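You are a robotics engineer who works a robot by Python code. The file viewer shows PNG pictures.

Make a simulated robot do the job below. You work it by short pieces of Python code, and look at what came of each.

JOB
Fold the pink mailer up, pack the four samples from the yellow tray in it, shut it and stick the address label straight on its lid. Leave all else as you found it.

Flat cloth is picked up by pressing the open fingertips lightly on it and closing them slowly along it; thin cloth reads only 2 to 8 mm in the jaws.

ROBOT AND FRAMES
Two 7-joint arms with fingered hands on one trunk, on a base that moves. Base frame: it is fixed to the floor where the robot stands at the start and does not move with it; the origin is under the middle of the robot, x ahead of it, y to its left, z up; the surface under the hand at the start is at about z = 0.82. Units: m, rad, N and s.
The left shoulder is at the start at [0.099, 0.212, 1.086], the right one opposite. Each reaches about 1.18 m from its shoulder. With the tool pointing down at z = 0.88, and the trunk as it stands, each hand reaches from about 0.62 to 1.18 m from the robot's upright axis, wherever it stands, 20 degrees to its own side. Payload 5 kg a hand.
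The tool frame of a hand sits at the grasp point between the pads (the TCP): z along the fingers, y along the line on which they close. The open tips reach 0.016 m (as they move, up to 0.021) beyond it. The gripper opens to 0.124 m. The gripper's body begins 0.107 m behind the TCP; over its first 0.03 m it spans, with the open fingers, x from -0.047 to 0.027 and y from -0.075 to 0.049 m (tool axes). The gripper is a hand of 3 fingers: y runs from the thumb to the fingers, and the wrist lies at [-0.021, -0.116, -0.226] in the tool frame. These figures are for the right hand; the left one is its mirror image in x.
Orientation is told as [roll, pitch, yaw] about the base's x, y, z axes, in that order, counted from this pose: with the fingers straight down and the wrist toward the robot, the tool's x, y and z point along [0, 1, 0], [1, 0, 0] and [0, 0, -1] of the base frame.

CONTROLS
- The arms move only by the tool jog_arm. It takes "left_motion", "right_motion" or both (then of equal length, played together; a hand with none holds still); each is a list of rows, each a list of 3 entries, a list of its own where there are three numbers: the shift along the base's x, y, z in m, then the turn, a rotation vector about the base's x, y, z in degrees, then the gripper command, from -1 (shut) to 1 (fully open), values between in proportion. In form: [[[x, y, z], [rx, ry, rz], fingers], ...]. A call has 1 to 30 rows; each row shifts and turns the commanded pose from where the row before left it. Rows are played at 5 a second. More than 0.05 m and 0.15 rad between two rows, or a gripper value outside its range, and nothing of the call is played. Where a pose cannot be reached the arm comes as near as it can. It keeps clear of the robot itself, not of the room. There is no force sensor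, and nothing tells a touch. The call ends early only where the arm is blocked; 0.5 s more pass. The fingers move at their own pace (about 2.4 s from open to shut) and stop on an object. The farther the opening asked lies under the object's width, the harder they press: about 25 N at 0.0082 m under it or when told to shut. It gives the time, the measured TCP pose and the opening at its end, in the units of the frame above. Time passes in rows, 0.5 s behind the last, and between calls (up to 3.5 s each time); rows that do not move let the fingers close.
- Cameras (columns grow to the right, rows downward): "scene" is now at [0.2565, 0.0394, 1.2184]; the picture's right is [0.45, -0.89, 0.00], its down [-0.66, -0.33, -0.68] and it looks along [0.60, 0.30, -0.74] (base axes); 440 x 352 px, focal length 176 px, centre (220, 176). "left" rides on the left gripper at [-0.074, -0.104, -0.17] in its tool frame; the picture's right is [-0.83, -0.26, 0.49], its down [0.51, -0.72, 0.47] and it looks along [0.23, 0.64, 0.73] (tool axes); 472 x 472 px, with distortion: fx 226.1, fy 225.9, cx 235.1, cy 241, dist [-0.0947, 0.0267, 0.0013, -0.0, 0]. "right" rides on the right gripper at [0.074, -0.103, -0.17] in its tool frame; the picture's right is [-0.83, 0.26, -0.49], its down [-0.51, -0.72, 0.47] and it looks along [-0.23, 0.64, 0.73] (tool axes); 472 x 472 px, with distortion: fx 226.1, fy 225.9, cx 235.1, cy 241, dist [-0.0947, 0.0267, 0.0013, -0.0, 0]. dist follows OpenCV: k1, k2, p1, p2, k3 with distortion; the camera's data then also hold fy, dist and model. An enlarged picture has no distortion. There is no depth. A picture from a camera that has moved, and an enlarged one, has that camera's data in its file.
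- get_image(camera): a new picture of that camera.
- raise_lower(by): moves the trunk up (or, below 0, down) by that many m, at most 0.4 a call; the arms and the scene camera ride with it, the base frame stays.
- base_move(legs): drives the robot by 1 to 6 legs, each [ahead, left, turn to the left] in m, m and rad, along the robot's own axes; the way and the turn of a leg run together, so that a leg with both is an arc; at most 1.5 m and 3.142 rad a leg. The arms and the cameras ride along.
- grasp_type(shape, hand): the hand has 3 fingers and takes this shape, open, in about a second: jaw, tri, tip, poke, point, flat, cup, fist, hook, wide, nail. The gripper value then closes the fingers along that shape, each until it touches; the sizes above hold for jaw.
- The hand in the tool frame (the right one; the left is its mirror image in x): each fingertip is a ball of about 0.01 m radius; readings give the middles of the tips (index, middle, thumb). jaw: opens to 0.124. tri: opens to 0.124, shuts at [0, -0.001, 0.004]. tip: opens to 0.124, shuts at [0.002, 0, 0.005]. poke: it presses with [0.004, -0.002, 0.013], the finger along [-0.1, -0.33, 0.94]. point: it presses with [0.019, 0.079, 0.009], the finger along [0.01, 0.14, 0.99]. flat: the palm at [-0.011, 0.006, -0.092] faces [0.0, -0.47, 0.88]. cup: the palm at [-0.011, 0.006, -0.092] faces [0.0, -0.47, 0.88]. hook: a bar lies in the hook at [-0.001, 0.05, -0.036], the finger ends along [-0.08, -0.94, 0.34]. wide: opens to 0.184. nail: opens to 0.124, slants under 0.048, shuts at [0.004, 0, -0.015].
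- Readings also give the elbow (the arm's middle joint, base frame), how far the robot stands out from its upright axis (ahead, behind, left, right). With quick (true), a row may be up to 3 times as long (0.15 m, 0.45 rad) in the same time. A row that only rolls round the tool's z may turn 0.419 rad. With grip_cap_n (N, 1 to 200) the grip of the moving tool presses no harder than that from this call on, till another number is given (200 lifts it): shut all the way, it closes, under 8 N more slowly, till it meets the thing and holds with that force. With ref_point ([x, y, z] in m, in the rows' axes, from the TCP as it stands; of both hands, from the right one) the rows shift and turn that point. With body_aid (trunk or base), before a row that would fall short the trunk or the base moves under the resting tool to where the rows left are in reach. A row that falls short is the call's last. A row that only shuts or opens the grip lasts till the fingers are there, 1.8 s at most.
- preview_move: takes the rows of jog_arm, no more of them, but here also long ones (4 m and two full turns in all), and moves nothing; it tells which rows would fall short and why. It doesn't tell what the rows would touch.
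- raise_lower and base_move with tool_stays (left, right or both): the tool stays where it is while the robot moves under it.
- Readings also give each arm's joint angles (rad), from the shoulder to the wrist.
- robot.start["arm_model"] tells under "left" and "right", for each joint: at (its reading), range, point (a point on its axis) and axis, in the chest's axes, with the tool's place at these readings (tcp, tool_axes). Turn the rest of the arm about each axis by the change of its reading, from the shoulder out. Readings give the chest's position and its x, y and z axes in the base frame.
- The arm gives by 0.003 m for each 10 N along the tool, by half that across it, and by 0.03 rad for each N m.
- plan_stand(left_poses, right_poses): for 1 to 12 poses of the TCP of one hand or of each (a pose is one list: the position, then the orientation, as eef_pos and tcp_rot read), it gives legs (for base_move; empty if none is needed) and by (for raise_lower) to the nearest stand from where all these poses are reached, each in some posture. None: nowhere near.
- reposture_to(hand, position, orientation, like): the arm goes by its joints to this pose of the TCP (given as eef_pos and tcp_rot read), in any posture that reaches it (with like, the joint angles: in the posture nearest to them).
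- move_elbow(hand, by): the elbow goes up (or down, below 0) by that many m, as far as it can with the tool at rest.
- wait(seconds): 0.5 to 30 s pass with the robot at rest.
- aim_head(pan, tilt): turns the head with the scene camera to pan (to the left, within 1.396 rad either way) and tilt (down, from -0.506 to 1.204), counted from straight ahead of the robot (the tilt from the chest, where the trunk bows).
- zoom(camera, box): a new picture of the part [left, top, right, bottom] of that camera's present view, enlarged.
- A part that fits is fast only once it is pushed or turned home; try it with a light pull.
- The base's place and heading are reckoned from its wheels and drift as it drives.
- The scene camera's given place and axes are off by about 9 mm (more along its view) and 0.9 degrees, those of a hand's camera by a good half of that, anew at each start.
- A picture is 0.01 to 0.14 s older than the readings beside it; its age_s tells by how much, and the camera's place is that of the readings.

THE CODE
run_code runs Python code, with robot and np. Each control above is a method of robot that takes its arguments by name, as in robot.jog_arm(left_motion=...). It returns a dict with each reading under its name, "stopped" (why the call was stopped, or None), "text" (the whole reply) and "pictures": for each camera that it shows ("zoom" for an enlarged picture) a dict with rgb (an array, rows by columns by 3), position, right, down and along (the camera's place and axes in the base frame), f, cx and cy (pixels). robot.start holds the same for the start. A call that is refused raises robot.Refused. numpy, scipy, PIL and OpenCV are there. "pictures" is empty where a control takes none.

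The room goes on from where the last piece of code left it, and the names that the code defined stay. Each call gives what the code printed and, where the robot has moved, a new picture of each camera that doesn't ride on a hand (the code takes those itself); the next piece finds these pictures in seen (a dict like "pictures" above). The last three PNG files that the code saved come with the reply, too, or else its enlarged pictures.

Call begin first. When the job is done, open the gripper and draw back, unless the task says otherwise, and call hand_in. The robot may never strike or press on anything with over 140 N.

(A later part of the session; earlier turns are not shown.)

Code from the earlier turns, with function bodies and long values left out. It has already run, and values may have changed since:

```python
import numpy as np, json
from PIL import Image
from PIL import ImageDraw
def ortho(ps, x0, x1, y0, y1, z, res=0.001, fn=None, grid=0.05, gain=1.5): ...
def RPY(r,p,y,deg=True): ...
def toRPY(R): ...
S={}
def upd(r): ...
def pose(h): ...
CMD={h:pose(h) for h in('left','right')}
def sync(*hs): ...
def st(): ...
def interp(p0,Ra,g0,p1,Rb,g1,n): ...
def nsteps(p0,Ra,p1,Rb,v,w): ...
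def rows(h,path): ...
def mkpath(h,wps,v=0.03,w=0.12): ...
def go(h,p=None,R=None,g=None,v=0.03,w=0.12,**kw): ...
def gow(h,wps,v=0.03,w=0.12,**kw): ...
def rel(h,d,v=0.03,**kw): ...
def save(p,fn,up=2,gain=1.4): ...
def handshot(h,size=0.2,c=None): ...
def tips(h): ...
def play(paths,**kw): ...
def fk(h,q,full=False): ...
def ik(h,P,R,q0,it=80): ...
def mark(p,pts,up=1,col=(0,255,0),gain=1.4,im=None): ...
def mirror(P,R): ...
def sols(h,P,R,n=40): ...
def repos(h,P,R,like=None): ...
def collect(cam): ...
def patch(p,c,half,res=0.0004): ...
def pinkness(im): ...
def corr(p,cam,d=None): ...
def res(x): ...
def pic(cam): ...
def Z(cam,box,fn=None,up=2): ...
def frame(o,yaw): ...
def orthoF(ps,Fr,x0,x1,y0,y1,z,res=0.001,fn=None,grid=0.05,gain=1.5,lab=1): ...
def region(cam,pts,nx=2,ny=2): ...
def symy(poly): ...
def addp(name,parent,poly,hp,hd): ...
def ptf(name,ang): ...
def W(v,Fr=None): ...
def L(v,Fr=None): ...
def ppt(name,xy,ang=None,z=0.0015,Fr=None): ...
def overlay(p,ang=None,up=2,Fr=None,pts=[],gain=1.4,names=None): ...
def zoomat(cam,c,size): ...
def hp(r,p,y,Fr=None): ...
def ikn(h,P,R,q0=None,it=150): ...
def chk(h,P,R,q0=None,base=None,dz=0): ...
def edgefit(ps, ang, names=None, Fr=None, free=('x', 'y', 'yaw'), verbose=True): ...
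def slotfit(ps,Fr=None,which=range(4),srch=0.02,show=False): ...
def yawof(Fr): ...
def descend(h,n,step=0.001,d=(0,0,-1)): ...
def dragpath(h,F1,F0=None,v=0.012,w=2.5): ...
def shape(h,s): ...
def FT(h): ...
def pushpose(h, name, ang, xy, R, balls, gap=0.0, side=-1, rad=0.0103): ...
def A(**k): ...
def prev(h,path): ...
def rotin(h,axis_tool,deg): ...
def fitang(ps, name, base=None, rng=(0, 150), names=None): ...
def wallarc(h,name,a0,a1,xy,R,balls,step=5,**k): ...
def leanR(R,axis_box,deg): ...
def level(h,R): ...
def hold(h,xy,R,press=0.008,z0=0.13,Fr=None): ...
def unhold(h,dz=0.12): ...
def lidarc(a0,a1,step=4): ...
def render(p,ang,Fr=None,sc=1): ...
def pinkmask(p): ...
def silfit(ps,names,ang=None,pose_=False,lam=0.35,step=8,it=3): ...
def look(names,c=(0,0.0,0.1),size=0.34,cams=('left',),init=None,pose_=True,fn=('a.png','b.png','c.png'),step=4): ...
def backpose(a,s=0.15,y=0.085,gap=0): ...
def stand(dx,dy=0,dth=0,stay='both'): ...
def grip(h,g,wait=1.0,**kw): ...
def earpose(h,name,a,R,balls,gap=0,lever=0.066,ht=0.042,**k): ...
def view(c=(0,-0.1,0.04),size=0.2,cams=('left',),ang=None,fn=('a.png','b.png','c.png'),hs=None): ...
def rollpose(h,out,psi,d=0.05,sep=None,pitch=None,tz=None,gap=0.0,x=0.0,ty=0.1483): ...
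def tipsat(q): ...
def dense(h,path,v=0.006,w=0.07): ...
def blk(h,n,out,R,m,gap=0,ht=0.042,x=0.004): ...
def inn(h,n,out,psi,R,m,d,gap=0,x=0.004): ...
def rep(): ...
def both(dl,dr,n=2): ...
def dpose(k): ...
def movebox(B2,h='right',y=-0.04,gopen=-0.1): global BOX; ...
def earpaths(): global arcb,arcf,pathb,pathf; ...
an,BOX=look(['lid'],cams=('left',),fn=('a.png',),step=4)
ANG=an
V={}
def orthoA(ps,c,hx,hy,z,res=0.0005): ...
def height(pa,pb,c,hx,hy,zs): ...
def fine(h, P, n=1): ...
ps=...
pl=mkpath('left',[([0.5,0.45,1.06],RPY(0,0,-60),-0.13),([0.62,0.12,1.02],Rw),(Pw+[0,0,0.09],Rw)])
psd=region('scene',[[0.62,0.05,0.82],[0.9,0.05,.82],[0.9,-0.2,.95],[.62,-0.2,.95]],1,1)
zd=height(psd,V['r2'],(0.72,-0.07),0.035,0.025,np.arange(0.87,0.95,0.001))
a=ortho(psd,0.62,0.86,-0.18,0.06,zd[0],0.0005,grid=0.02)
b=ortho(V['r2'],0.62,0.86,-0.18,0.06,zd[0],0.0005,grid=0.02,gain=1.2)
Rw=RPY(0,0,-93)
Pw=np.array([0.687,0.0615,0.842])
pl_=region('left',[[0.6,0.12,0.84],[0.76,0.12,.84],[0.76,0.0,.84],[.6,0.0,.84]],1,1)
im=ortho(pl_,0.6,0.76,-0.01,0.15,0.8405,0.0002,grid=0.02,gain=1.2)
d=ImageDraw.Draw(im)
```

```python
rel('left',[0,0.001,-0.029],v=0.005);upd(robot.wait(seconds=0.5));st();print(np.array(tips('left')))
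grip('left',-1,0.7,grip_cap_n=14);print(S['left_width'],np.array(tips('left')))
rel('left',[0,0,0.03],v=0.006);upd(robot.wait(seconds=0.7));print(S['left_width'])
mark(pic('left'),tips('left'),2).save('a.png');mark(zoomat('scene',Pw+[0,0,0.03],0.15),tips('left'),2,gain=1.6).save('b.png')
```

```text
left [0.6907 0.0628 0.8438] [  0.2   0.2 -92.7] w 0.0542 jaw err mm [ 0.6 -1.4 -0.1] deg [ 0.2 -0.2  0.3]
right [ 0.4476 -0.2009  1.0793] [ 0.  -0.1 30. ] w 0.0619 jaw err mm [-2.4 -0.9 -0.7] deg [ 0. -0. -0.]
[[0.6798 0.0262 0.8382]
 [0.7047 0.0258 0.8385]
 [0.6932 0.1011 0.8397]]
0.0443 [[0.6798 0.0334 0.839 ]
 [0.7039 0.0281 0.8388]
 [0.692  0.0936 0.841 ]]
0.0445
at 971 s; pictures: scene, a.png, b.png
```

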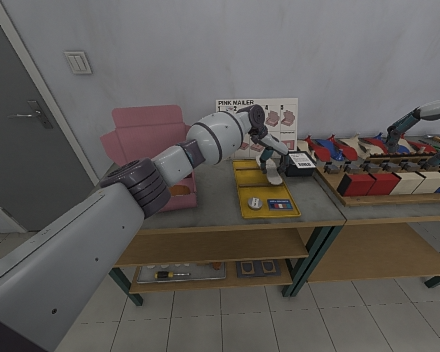

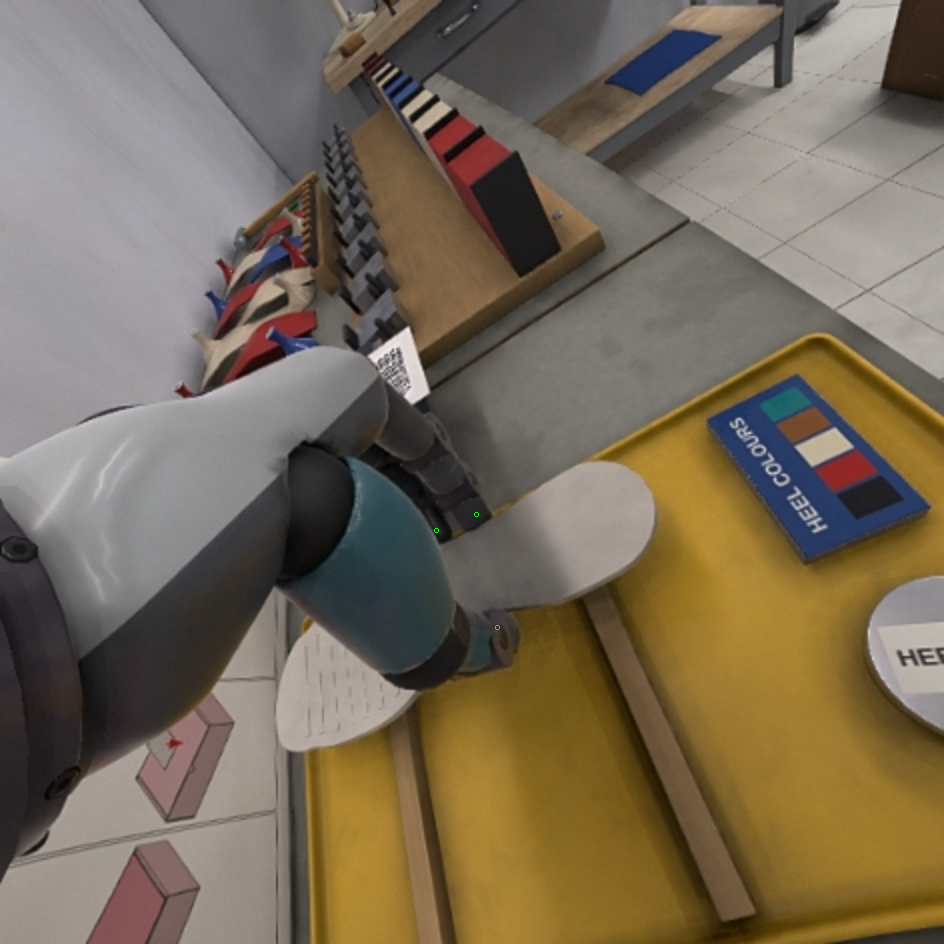

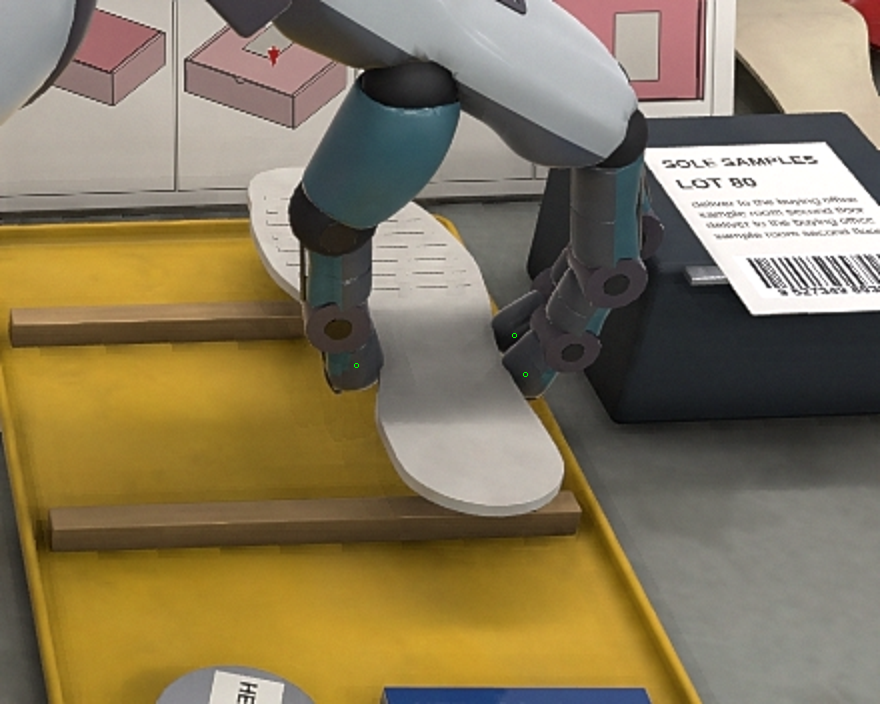

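```python
Pq=W([0.016,-0.026,0.105]);Rq=hp(0,0,-3)
wps=[([0.68,0.07,0.95],None),([0.62,0.12,0.99],None),([0.56,0.32,0.99],RPY(0,0,-35)),(W([-0.015,-0.026,0.14]),Rq),(Pq,Rq)]
t=prev('left',mkpath('left',wps)+[(W([0.016,-0.026,0.022]),Rq,-1)]);print(t)
if t.startswith('every'):
    gow('left',wps,v=0.025,w=0.09);fine('left',Pq);upd(robot.wait(seconds=0.5));st()
    ps=region('scene',W(np.array([[-0.12,0.17,0.1],[0.12,0.17,0.1],[0.12,-0.17,0.1],[-0.12,-0.17,0.0]])),2,1)
    a=orthoF(ps,BOX,-0.12,0.12,-0.16,0.16,0.1035,0.0004,'a.png',grid=0.02)
    b=orthoF([pic('left')],BOX,-0.12,0.12,-0.16,0.16,0.1035,0.0004,'b.png',grid=0.02)
```

```text
every row is in reach
left [0.664  0.5057 0.9259] [0.3 0.2 1.3] w 0.0439 jaw err mm [ 0.1 -0.5 -1.3] deg [ 0.3  0.2 -0.2]
right [ 0.4476 -0.2008  1.0794] [ 0.  -0.1 30. ] w 0.0619 jaw err mm [-2.4 -0.8 -0.6] deg [ 0. -0. -0.]
at 979 s; pictures: scene, a.png, b.png
```

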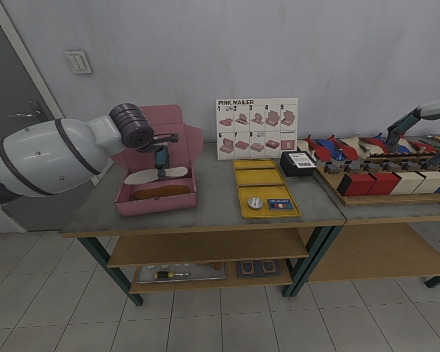

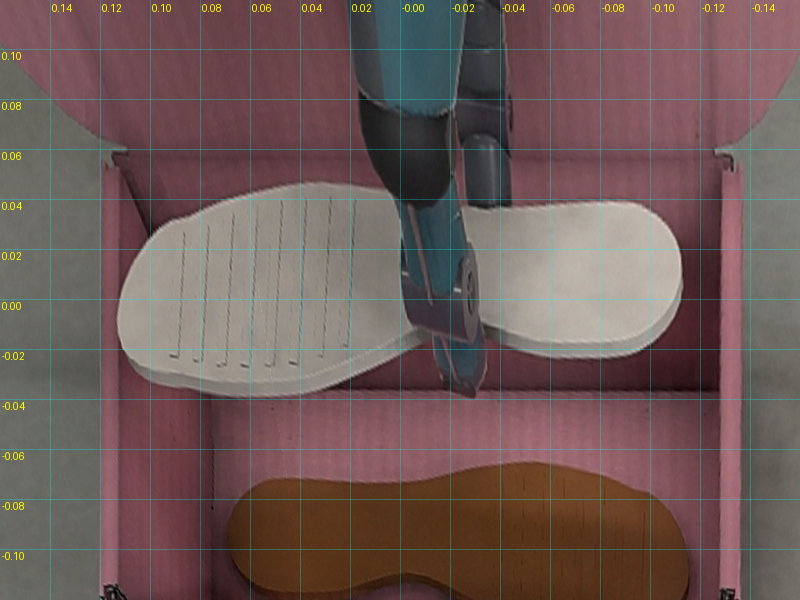

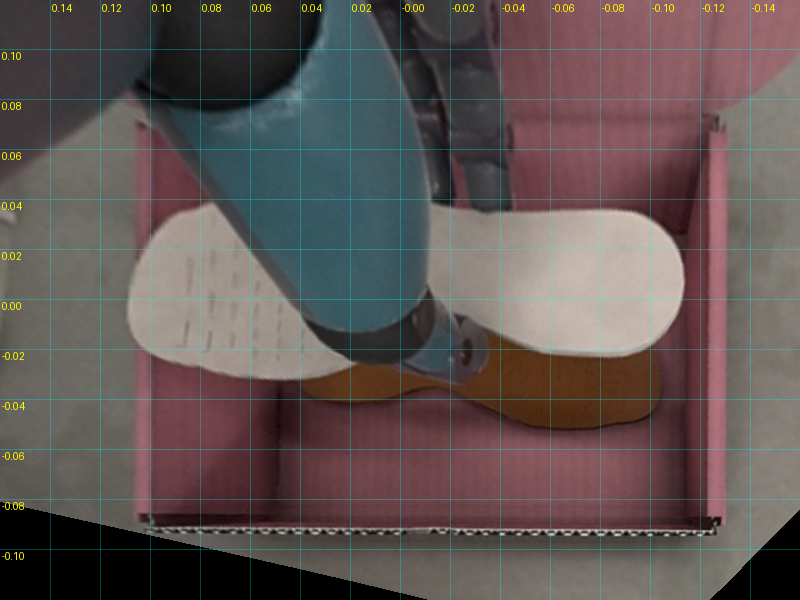

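```python
rel('left',BOX[1]@[0,-0.002,-0.065],v=0.012);rel('left',[0,0,-0.016],v=0.004);upd(robot.wait(seconds=0.5));print([L(t) for t in tips('left')])
grip('left',-0.15,0.5);grip('left',0.0,0.5);rel('left',[0,0,0.03],v=0.008);rel('left',[0,0,0.11])
go('left',[0.45,0.85,1.05],RPY(0,0,-45))
Rs=RPY(0,0,-7);Ps=np.array([0.531,0.083,0.8405])
pr=mkpath('right',[(Ps+[0,0,0.15],Rs,0.05),(Ps+[0,0,0.035],Rs)]);t=prev('right',pr+[(Ps,Rs,0)]);print(t)
if t.startswith('every'):
    play({'right':pr});fine('right',Ps+[0,0,0.035]);upd(robot.wait(seconds=0.5))
    pr_=region('right',[[0.47,0.22,0.84],[0.6,0.22,.84],[0.6,0.02,.84],[.47,0.02,.84]],1,1)
    im=ortho(pr_,0.46,0.6,0.02,0.22,0.836,0.00025,grid=0.02,gain=1.2);d=ImageDraw.Draw(im)
    for t_ in tips('right'):
        u,v=(0.22-t_[1])/0.00025,(0.6-t_[0])/0.00025;d.ellipse([u-41,v-41,u+41,v+41],outline=(0,255,0))
    im.save('b.png')
overlay(zoomat('scene',W([0,0,0.03]),0.2)).save('a.png')
```

```text
[array([ 0.044 , -0.0401,  0.0206]), array([ 0.0495, -0.0161,  0.0205]), array([-0.0164, -0.0273,  0.0231])]
every row is in reach
at 997 s; pictures: scene, b.png, a.png
```

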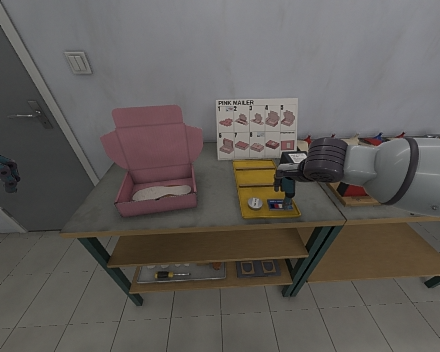

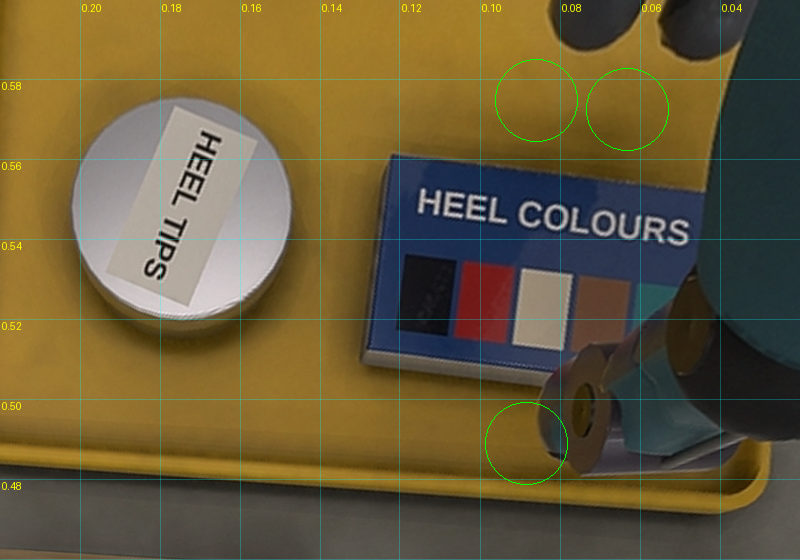

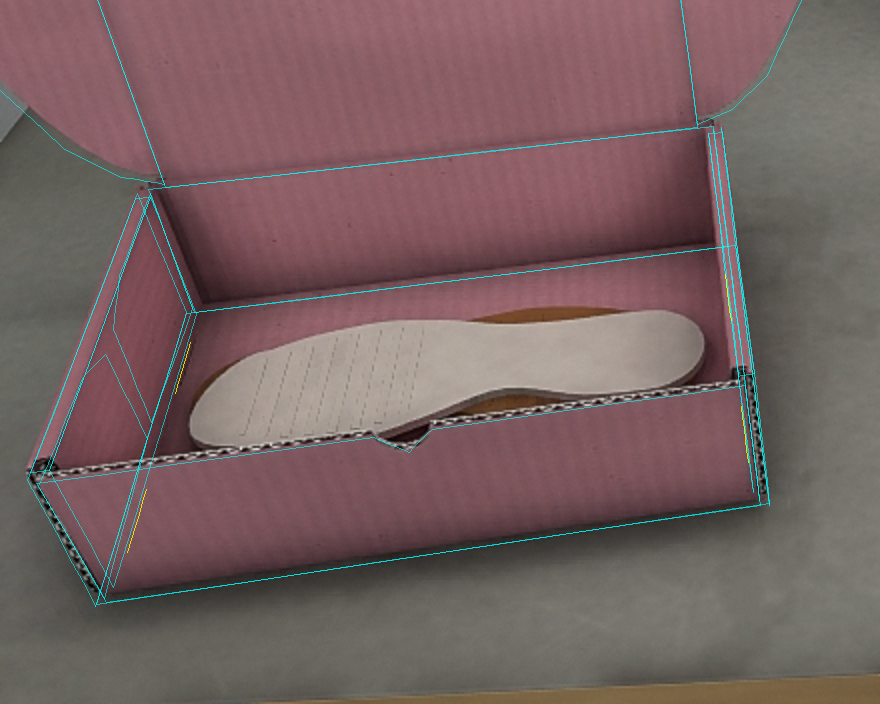

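```python
grip('right',-0.04,0.5);go('right',None,level('right',CMD['right'][1]))
rel('right',[0.0025,0.001,-0.028],v=0.008);upd(robot.wait(seconds=0.5));print(np.array(tips('right')))
dz=np.array(tips('right'))[:,2].min()-0.8348
rel('right',[0,0,-dz],v=0.003);upd(robot.wait(seconds=0.5));st();print(np.array(tips('right')))
grip('right',-1,0.7,grip_cap_n=10);print(S['right_width'],np.array(tips('right')))
rel('right',[0,0,0.03],v=0.006);upd(robot.wait(seconds=0.7));print(S['right_width'])
mark(pic('right'),tips('right'),2).save('a.png');mark(zoomat('scene',Ps+[0,0,0.03],0.12),tips('right'),2,gain=1.6).save('b.png')
```

```text
[[0.5747 0.089  0.8417]
 [0.5709 0.0663 0.8431]
 [0.4951 0.0905 0.842 ]]
left [0.4477 0.8491 1.0503] [  0.2  -0.1 -44.9] w 0.0604 jaw err mm [-2.3 -0.9  0.3] deg [ 0.1 -0.2  0.1]
right [0.5337 0.0851 0.8404] [-0.1 -0.5 -6.9] w 0.0598 jaw err mm [ 0.  -1.2  1.1] deg [-0.1  0.3  0.1]
[[0.5741 0.0885 0.8352]
 [0.5703 0.0658 0.8366]
 [0.4944 0.09   0.8357]]
0.0444 [[0.5649 0.0901 0.8353]
 [0.5628 0.0669 0.836 ]
 [0.4991 0.0892 0.8362]]
0.0444
at 1006 s; pictures: scene, a.png, b.png
```

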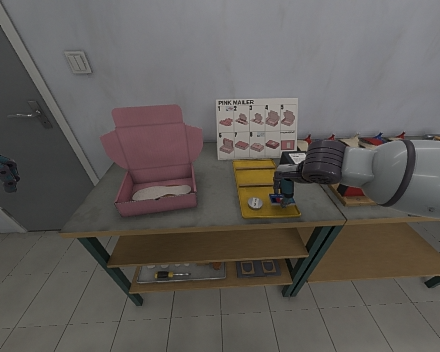

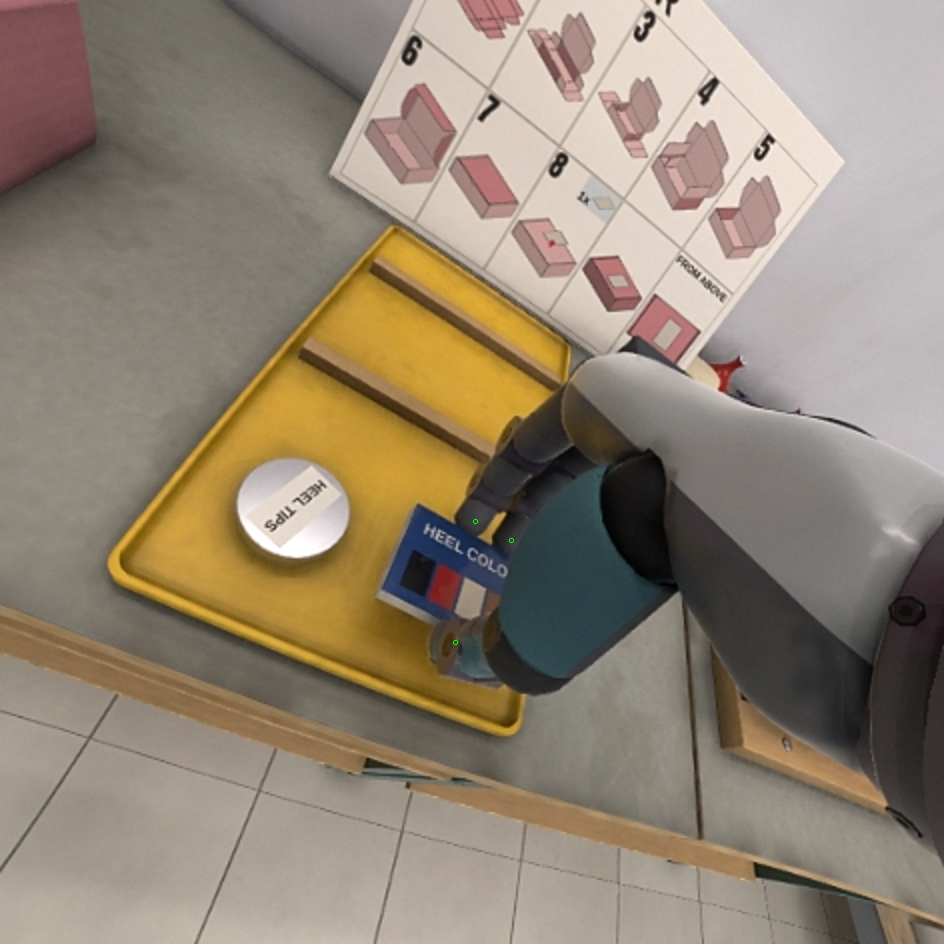

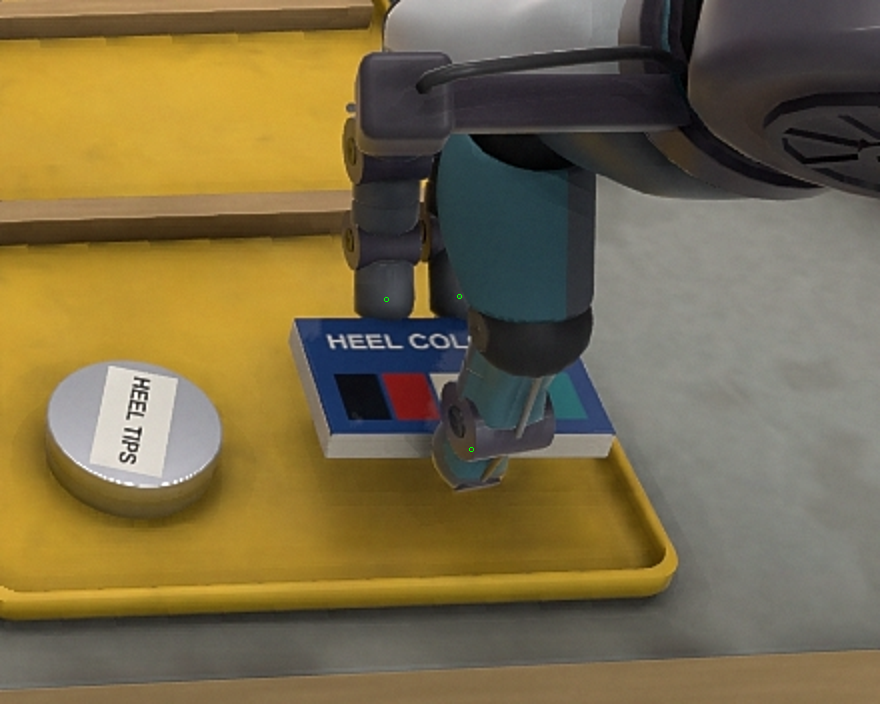

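```python
Rq=level('right',hp(0,0,0))
wps=[([0.54,0.10,0.95],None),(W([-0.03,-0.2,0.135]),Rq),(W([0.015,-0.052,0.12]),Rq)]
gow('right',wps,v=0.02);fine('right',W([0.016,-0.052,0.12]));print(S['right_width'])
rel('right',[0,0,-0.075],v=0.012);upd(robot.wait(seconds=0.5))
dz=L(pose('right')[0])[2]-0.0315;rel('right',[0,0,-dz],v=0.003);upd(robot.wait(seconds=0.5));st()
grip('right',-0.1,0.5);grip('right',0.05,0.5);rel('right',[0,0,0.03],v=0.008);rel('right',[0,0,0.1])
Rt=RPY(0,0,0);Pt=np.array([0.547,0.1755,0.8405])
gow('right',[(W([-0.05,-0.2,0.15]),None),(Pt+[0,0,0.13],Rt,0.15),(Pt+[0,0,0.035],Rt)]);fine('right',Pt+[0,0,0.035]);upd(robot.wait(seconds=0.5))
pr_=region('right',[[0.47,0.24,0.84],[0.62,0.24,.84],[0.62,0.1,.84],[.47,0.1,.84]],1,1)
im=ortho(pr_,0.47,0.62,0.1,0.25,0.841,0.00025,grid=0.02,gain=1.2);d=ImageDraw.Draw(im)
for t_ in tips('right'):
    u,v=(0.25-t_[1])/0.00025,(0.62-t_[0])/0.00025;d.ellipse([u-41,v-41,u+41,v+41],outline=(0,255,0))
im.save('b.png')
overlay(zoomat('scene',W([0,0,0.03]),0.2)).save('a.png')
```

```text
0.0441
left [0.4479 0.849  1.0502] [  0.2  -0.1 -44.9] w 0.0604 jaw err mm [-2.1 -1.   0.2] deg [ 0.1 -0.2  0.1]
right [0.6643 0.479  0.8521] [-0.1 -1.1  4.5] w 0.0441 jaw err mm [-0.9 -1.5  0.7] deg [-0.1  0.1 -0. ]
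at 1028 s; pictures: scene, b.png, a.png
```

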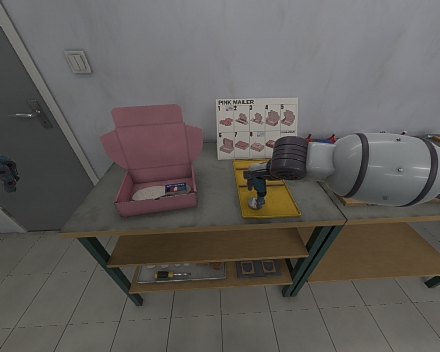

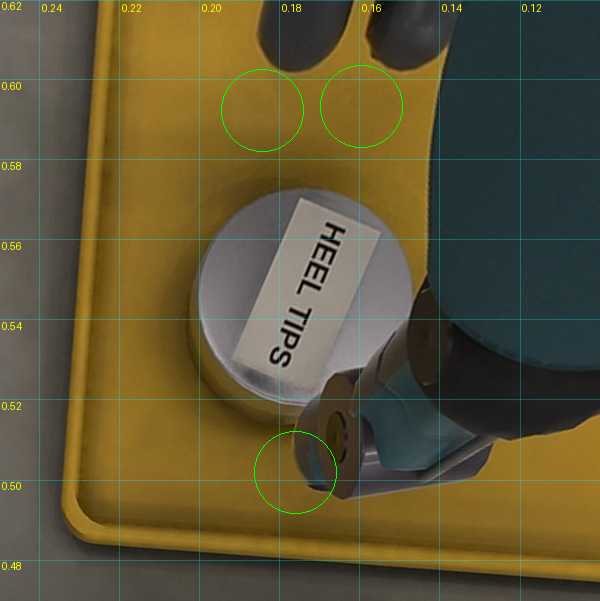

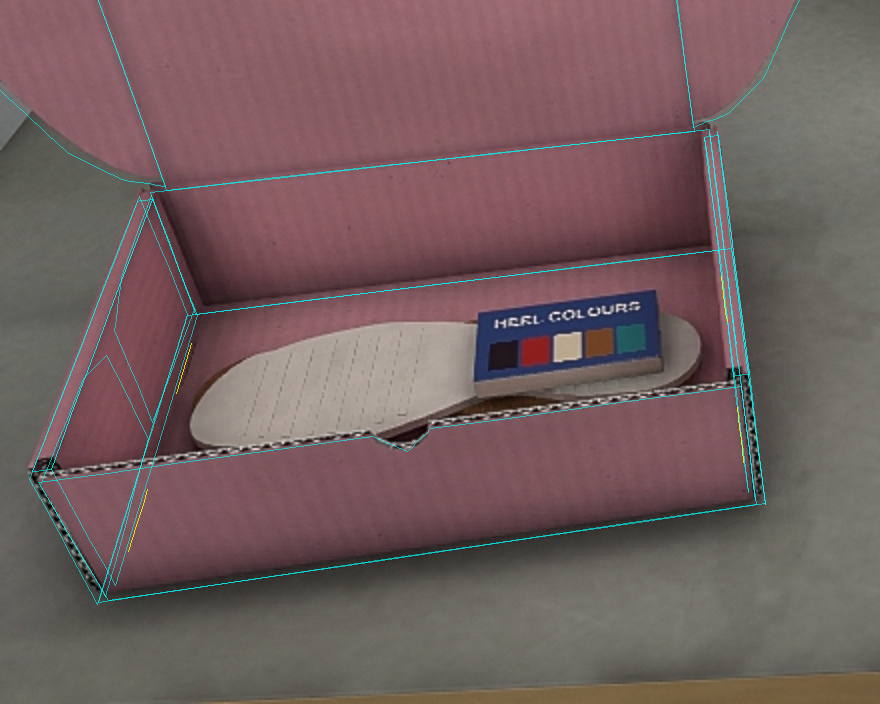

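```python
rel('right',[-0.001,0.0,-0.028],v=0.008);upd(robot.wait(seconds=0.5))
dz=np.array(tips('right'))[:,2].min()-0.835
rel('right',[0,0,-dz],v=0.003);upd(robot.wait(seconds=0.5));print(np.array(tips('right')))
grip('right',-1,0.7,grip_cap_n=10);zg=pose('right')[0][2];print(S['right_width'],np.array(tips('right')))
rel('right',[0,0,0.03],v=0.006);upd(robot.wait(seconds=0.7));print(S['right_width'])
mark(pic('right'),tips('right'),2).save('a.png')
if S['right_width']>0.04:
    Rq=hp(0,0,0)
    gow('right',[([0.55,0.19,0.96],None),(W([-0.03,-0.15,0.14]),Rq),(W([0.012,0.055,0.12]),Rq)],v=0.02);fine('right',W([0.012,0.055,0.12]));print(S['right_width'])
    rel('right',[0,0,-0.075],v=0.012);upd(robot.wait(seconds=0.5))
    dz=L(pose('right')[0])[2]-(zg-0.824+0.015);rel('right',[0,0,-dz],v=0.003);upd(robot.wait(seconds=0.5));st()
    grip('right',-0.05,0.5);grip('right',0.1,0.5,grip_cap_n=200);rel('right',[0,0,0.03],v=0.008);rel('right',[0,0,0.1])
    go('right',W([-0.06,-0.16,0.17]),hp(0,10,30));upd(robot.wait(seconds=0.5))
    overlay(zoomat('scene',W([0,0,0.03]),0.2)).save('b.png');overlay(pic('right')).save('c.png')
```

```text
[[0.5926 0.1829 0.8363]
 [0.5936 0.1581 0.8368]
 [0.502  0.1746 0.838 ]]
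0.047 [[0.5795 0.1833 0.837 ]
 [0.5808 0.1583 0.8379]
 [0.5122 0.1748 0.8387]]
0.047
0.0459
left [0.4479 0.849  1.0502] [  0.2  -0.1 -44.9] w 0.0604 jaw err mm [-2.1 -1.   0.2] deg [ 0.1 -0.2  0.1]
right [0.6543 0.5878 0.8534] [-0.2 -0.1  4.7] w 0.0464 jaw err mm [-1.4  1.   0.7] deg [-0.2 -0.1  0.2]
at 1055 s; pictures: scene, a.png, b.png, c.png
```

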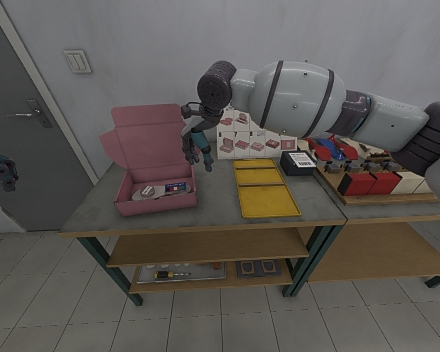

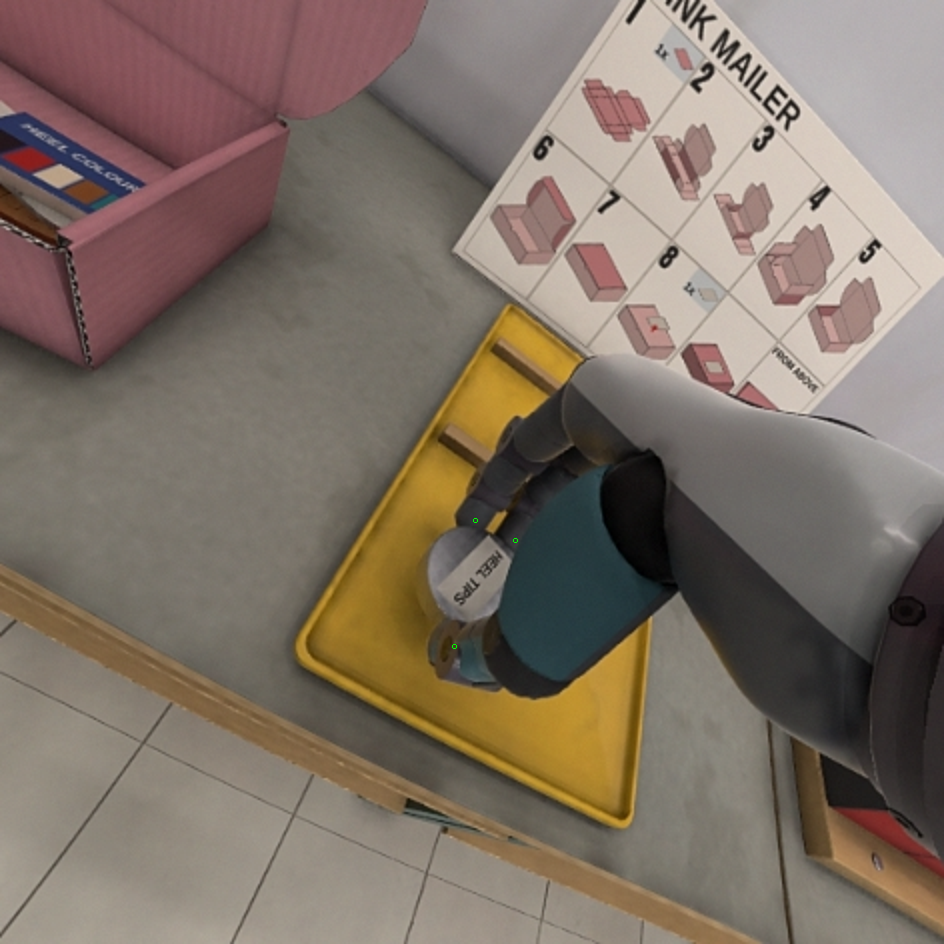

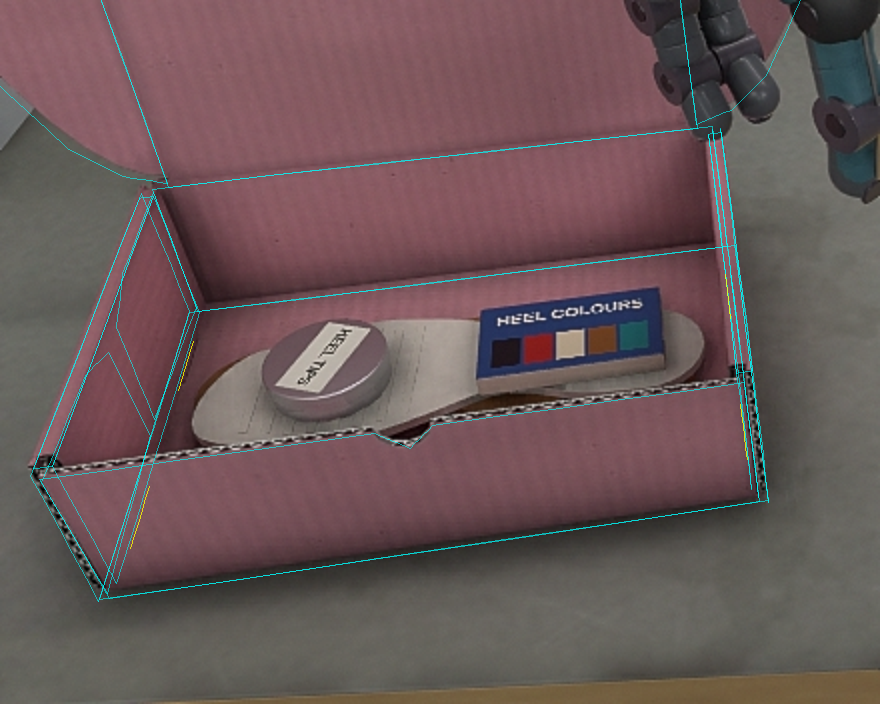

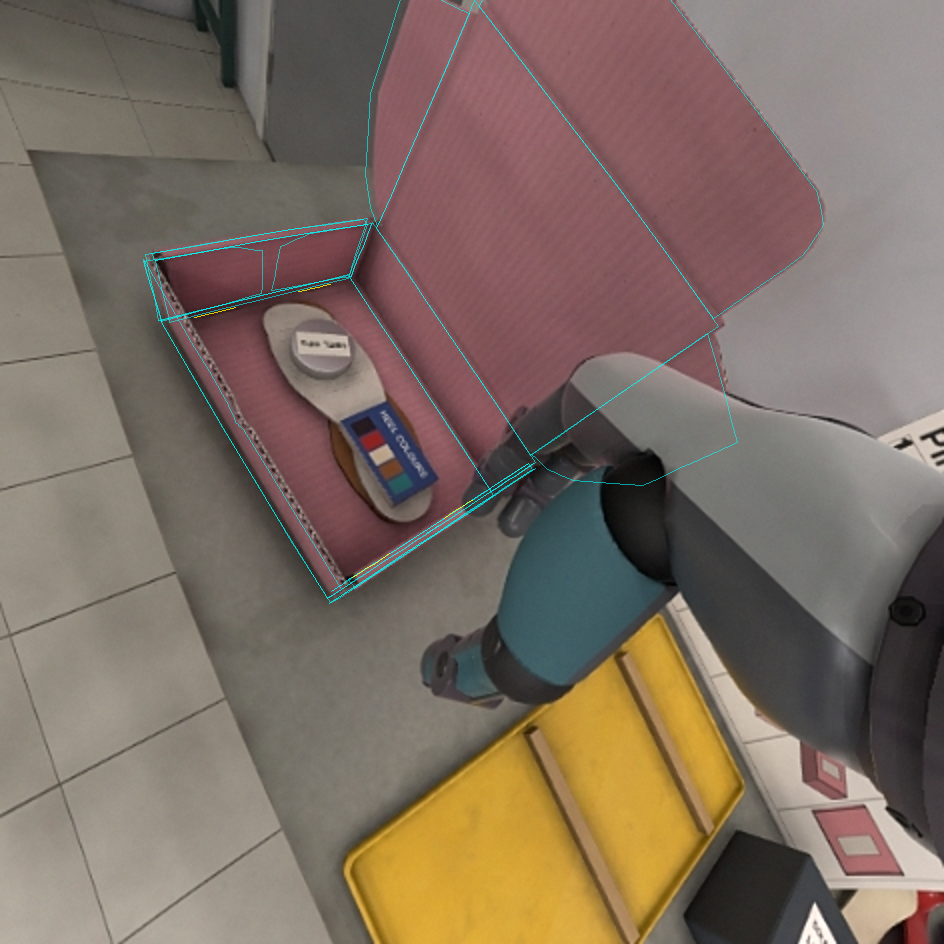

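```python
go('right',[0.5,0.15,1.1],RPY(0,0,50));go('left',[0.45,0.8,1.05],RPY(0,0,-45))
upd(robot.base_move(legs=[[0.0,0.13,0.08]]));sync();print(S['robot x, y, heading'])
upd(robot.aim_head(pan=0.03,tilt=0.5))
shape('left','flat');shape('right','tip');upd(robot.wait(seconds=1.5))
ANG.update(back=86.5,front=87)
an,BOX=look(['lid','dustL','dustR','tuck'],cams=('left','right'),c=(0.03,0,0.15),size=0.3,fn=('a.png',),step=2);ANG=an
ml=FT('left')[1];ir=FT('right')[0];print(ml,ir)
RS=hp(0,-14,-25);RP=hp(0,8,90)
def sup(s,gap=0,**k): return (pushpose('left','lid',A(**k),(s,0.0),RS,ml,side=1,gap=gap),RS,1)
def tk(a,gap=0,s=0.399,**k): return (pushpose('right','tuck',A(tuck=a,**k),(s,0.0),RP,ir,gap=gap),RP,1)
for q in(sup(0.313,0.03),sup(0.285)): print(chk('left',q[0],q[1],S['left_joint angles']),[L(q[0]+q[1]@t) for t in FT('left')])
for q in(tk(0,0.01),tk(60),tk(120)): print(chk('right',q[0],q[1],S['right_joint angles']),[L(q[0]+q[1]@t) for t in FT('right')])
plp=mkpath('left',[(sup(0.313,0.08)[0],RS),sup(0.313,0.005)]);prp=mkpath('right',[(tk(0,0.012)[0]+BOX[1]@[-0.05,-0.2,0.07],RP),(tk(0,0.012)[0]+[0,0,0.05],RP),tk(0,0.012)])
print(prev('left',plp+[sup(0.285)]));print(prev('right',prp+[tk(60),tk(120)]))
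```

```text
[-0.1349, 0.5063, 0.012]
{'lid': -0.5, 'dustL': -5.0, 'dustR': 1.0, 'tuck': 0.5} (array([0.65  , 0.5313, 0.8205]), np.float64(4.53))
[ 0.0149  0.1305 -0.0243] [0.0005 0.0694 0.0033]
err 0.0000 margin 0.38 q [ 1.87  0.8  -1.21  2.13  0.79 -1.26  0.95] elb [0.29 1.04 1.08] [array([ 0.04  , -0.022 ,  0.2281]), array([0.0651, 0.    , 0.2249]), array([-0.0245, -0.0309,  0.2428])]
err 0.0000 margin 0.45 q [ 1.8   0.78 -1.19  2.06  0.75 -1.21  0.9 ] elb [0.29 1.04 1.05] [array([ 0.0679, -0.022 ,  0.198 ]), array([ 0.0931, -0.    ,  0.1949]), array([ 0.0034, -0.0309,  0.2127])]
err 0.0000 margin 0.30 q [ 2.27  0.18 -1.19  0.62  1.79 -1.71 -1.1 ] elb [0.42 0.25 1.24] [array([ 0.1345, -0.    ,  0.3063]), array([ 0.1479, -0.0643,  0.3748]), array([ 0.1348, -0.14  ,  0.3272])]
err 0.0000 margin 0.38 q [ 2.23  0.38 -1.23  1.04  1.87 -1.63 -0.89] elb [0.41 0.16 1.21] [array([ 0.0708, -0.    ,  0.2939]), array([ 0.0842, -0.0643,  0.3624]), array([ 0.0711, -0.14  ,  0.3148])]
err 0.0000 margin 0.44 q [ 2.15  0.43 -1.23  1.17  1.84 -1.57 -0.86] elb [0.4  0.13 1.18] [array([ 0.0553, -0.    ,  0.2409]), array([ 0.0687, -0.0643,  0.3094]), array([ 0.0556, -0.14  ,  0.2617])]
every row is in reach
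every row is in reach
at 1067 s; pictures: scene, a.png
```

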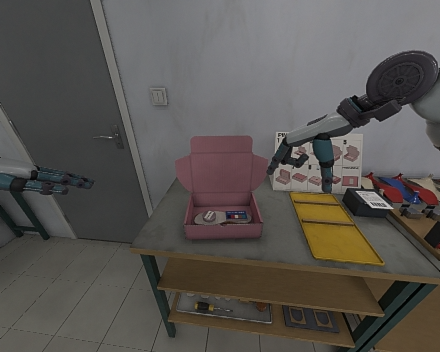

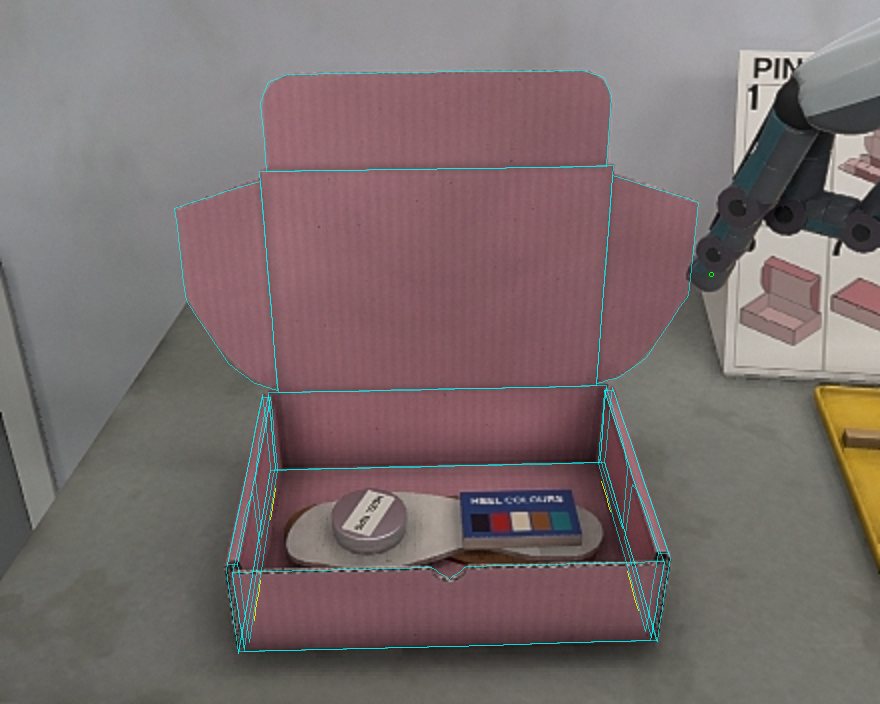

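```python
st()
print(RS,RP,ml,ir)
print(ANG)
save(pic('scene'),'a.png'); save(pic('left'),'b.png'); save(pic('right'),'c.png')
```

```text
left [0.4142 0.977  1.0496] [  0.2   0.  -40. ] w 0.0002 flat err mm [ 0.7 -1.1 -0.6] deg [ 0. -0. -0.]
right [0.5188 0.3347 1.102 ] [ 0.1  0.  54.8] w 0.117 tip err mm [-1.  -0.1  0.7] deg [0.1 0.1 0. ]
[[ 0.3497  0.909   0.2266]
 [ 0.9369 -0.3393 -0.0846]
 [-0.      0.2419 -0.9703]] [[-0.9969 -0.0782  0.011 ]
 [-0.079   0.9872 -0.1387]
 [-0.     -0.1392 -0.9903]] [ 0.0149  0.1305 -0.0243] [0.0005 0.0694 0.0033]
{'base': 0.0, 'front': 87, 'back': 86.5, 'lid': -0.5, 'tuck': 0.5, 'feL': 90, 'beL': 90, 'outL': 90, 'strL': 90, 'inL': 90, 'dustL': -5.0, 'feR': 90, 'beR': 90, 'outR': 90, 'strR': 90, 'inR': 90, 'dustR': 1.0}
at 1070 s; pictures: a.png, b.png, c.png
```

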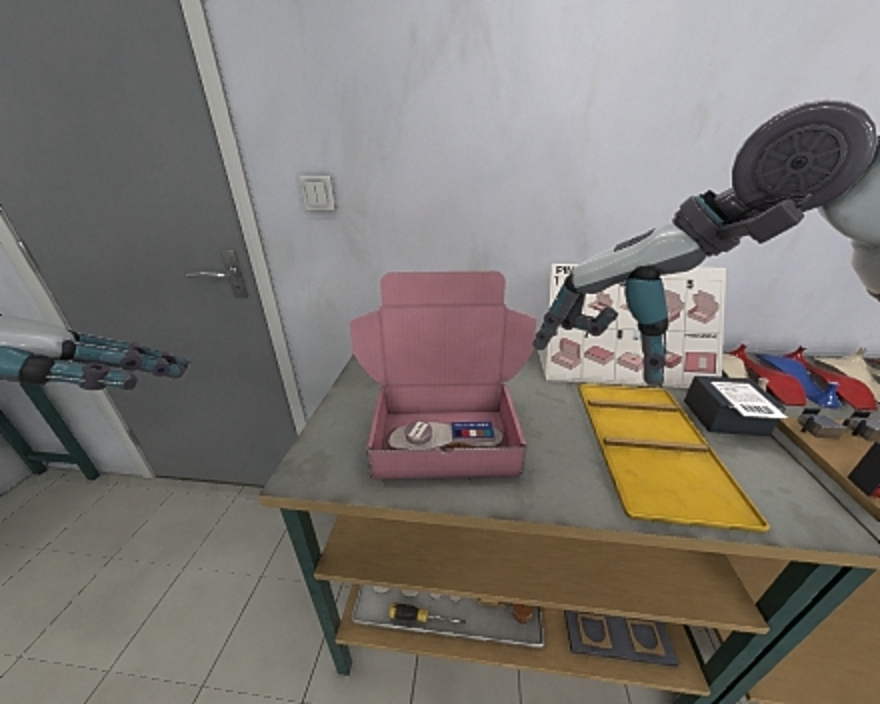

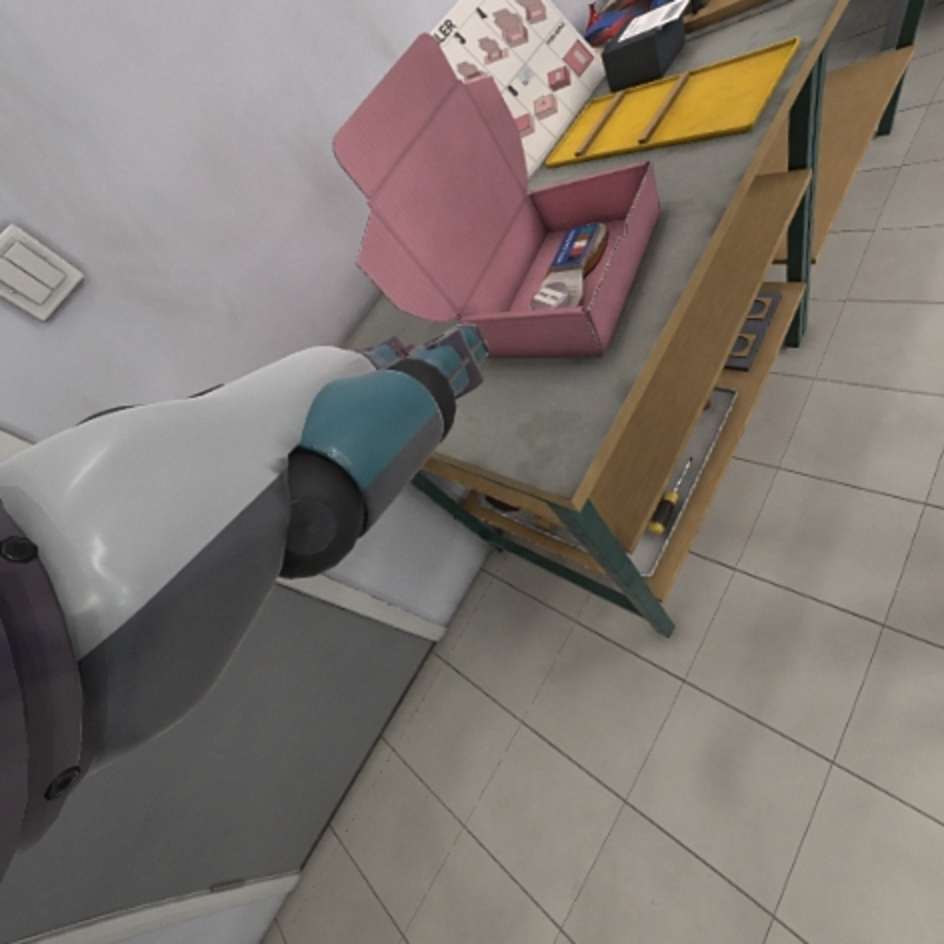

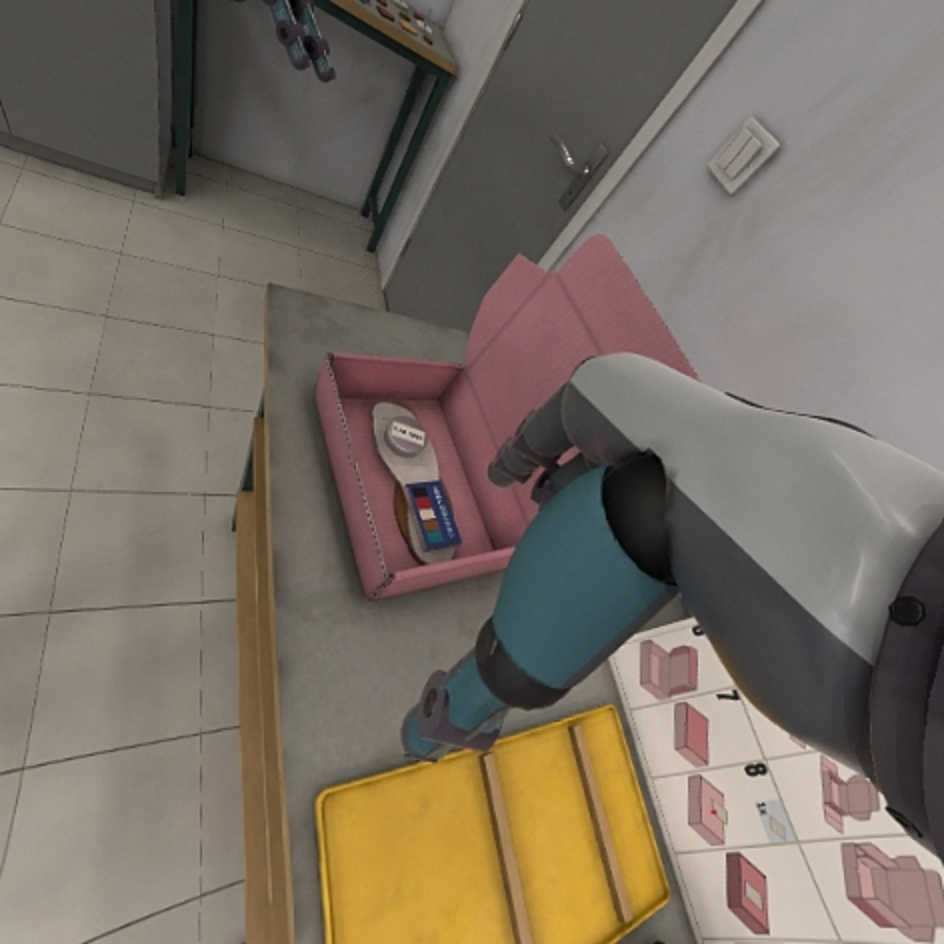

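```python
print(toRPY(BOX[1].T@RS),toRPY(BOX[1].T@RP))
for nm,pp,h in(('plp',plp,'left'),('prp',prp,'right')):
    print(nm,len(pp))
    for q in pp[::3]+[pp[-1]]:
        tip=q[0]+q[1]@(ml if h=='left' else ir)
        print(L(q[0]),toRPY(BOX[1].T@q[1]),'tip',L(tip))
print(L(sup(0.313)[0]+RS@ml), L(tk(0)[0]+RP@ir), L(tk(90)[0]+RP@ir), L(tk(116)[0]+RP@ir))
print(FT('left'),FT('right'))
an,F=look(['back','lid','tuck','dustL','dustR'],c=(0.05,0,0.16),size=0.3,cams=('left',))
print(an,F[0],yawof(F[1]) if callable(yawof) else 0)
```

```text
[-0.     -0.2443 -0.4363] [0.     0.1396 1.5708]
plp 18
[-0.1938  0.4356  0.2259] [ 0.0045 -0.0162 -0.7555] tip [-0.0889  0.3572  0.2524]
[-0.1738  0.3503  0.2146] [ 0.0097 -0.065  -0.6877] tip [-0.0651  0.28    0.2475]
[-0.1538  0.265   0.2034] [ 0.0116 -0.1141 -0.6199] tip [-0.042   0.2032  0.2425]
[-0.1338  0.1797  0.1921] [ 0.0101 -0.1631 -0.5517] tip [-0.0199  0.1268  0.2374]
[-0.1138  0.0944  0.1808] [ 0.0052 -0.212  -0.4828] tip [0.0015 0.0506 0.2321]
[-0.0756  0.0375  0.1715] [-0.     -0.2443 -0.4363] tip [0.0401 0.     0.2267]
[-0.0257  0.0375  0.168 ] [-0.     -0.2443 -0.4363] tip [0.09   0.     0.2232]
prp 18
[-0.1195 -0.1948  0.2928] [-0.0057  0.0151  0.9547] tip [-0.0798 -0.1379  0.2885]
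[-0.042  -0.2224  0.3289] [-0.0126  0.062   1.1851] tip [-0.0165 -0.1582  0.3213]
[ 0.0354 -0.2499  0.365 ] [-0.0087  0.1092  1.416 ] tip [ 0.0455 -0.182   0.3542]
[ 0.0942 -0.2397  0.3862] [0.     0.1396 1.5708] tip [ 0.0937 -0.1714  0.3733]
[ 0.1156 -0.154   0.3776] [0.     0.1396 1.5708] tip [ 0.1151 -0.0857  0.3647]
[ 0.137  -0.0683  0.3691] [0.     0.1396 1.5708] tip [0.1365 0.     0.3561]
[ 0.137  -0.0683  0.3191] [0.     0.1396 1.5708] tip [0.1365 0.     0.3061]
[ 0.095  -0.      0.2228] [ 0.1246 -0.      0.307 ] [ 0.056  -0.      0.2695] [ 0.0545 -0.      0.2446]
[[-0.0157  0.1182 -0.0306]
 [ 0.0149  0.1305 -0.0243]
 [-0.051   0.0687 -0.0581]] [[ 0.0005  0.0694  0.0033]
 [-0.0129 -0.0038 -0.0556]
 [ 0.0002 -0.0721  0.0021]]
{'back': 88.5, 'lid': -3.5, 'tuck': 2.0, 'dustL': -7.5, 'dustR': -2.0} (array([0.65  , 0.5308, 0.8205]), np.float64(4.53))
Traceback (most recent call last):
  File "code101", line 10, in <module>
    print(an,F[0],yawof(F[1]) if callable(yawof) else 0)
                  ~~~~~^^^^^^
  File "code17", line 34, in yawof
    def yawof(Fr): return np.degrees(np.arctan2(Fr[1][1,0],Fr[1][0,0]))
                                                ~~~~~^^^^^
IndexError: too many indices for array: array is 1-dimensional, but 2 were indexed
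at 1073 s; pictures: a.png, b.png
```

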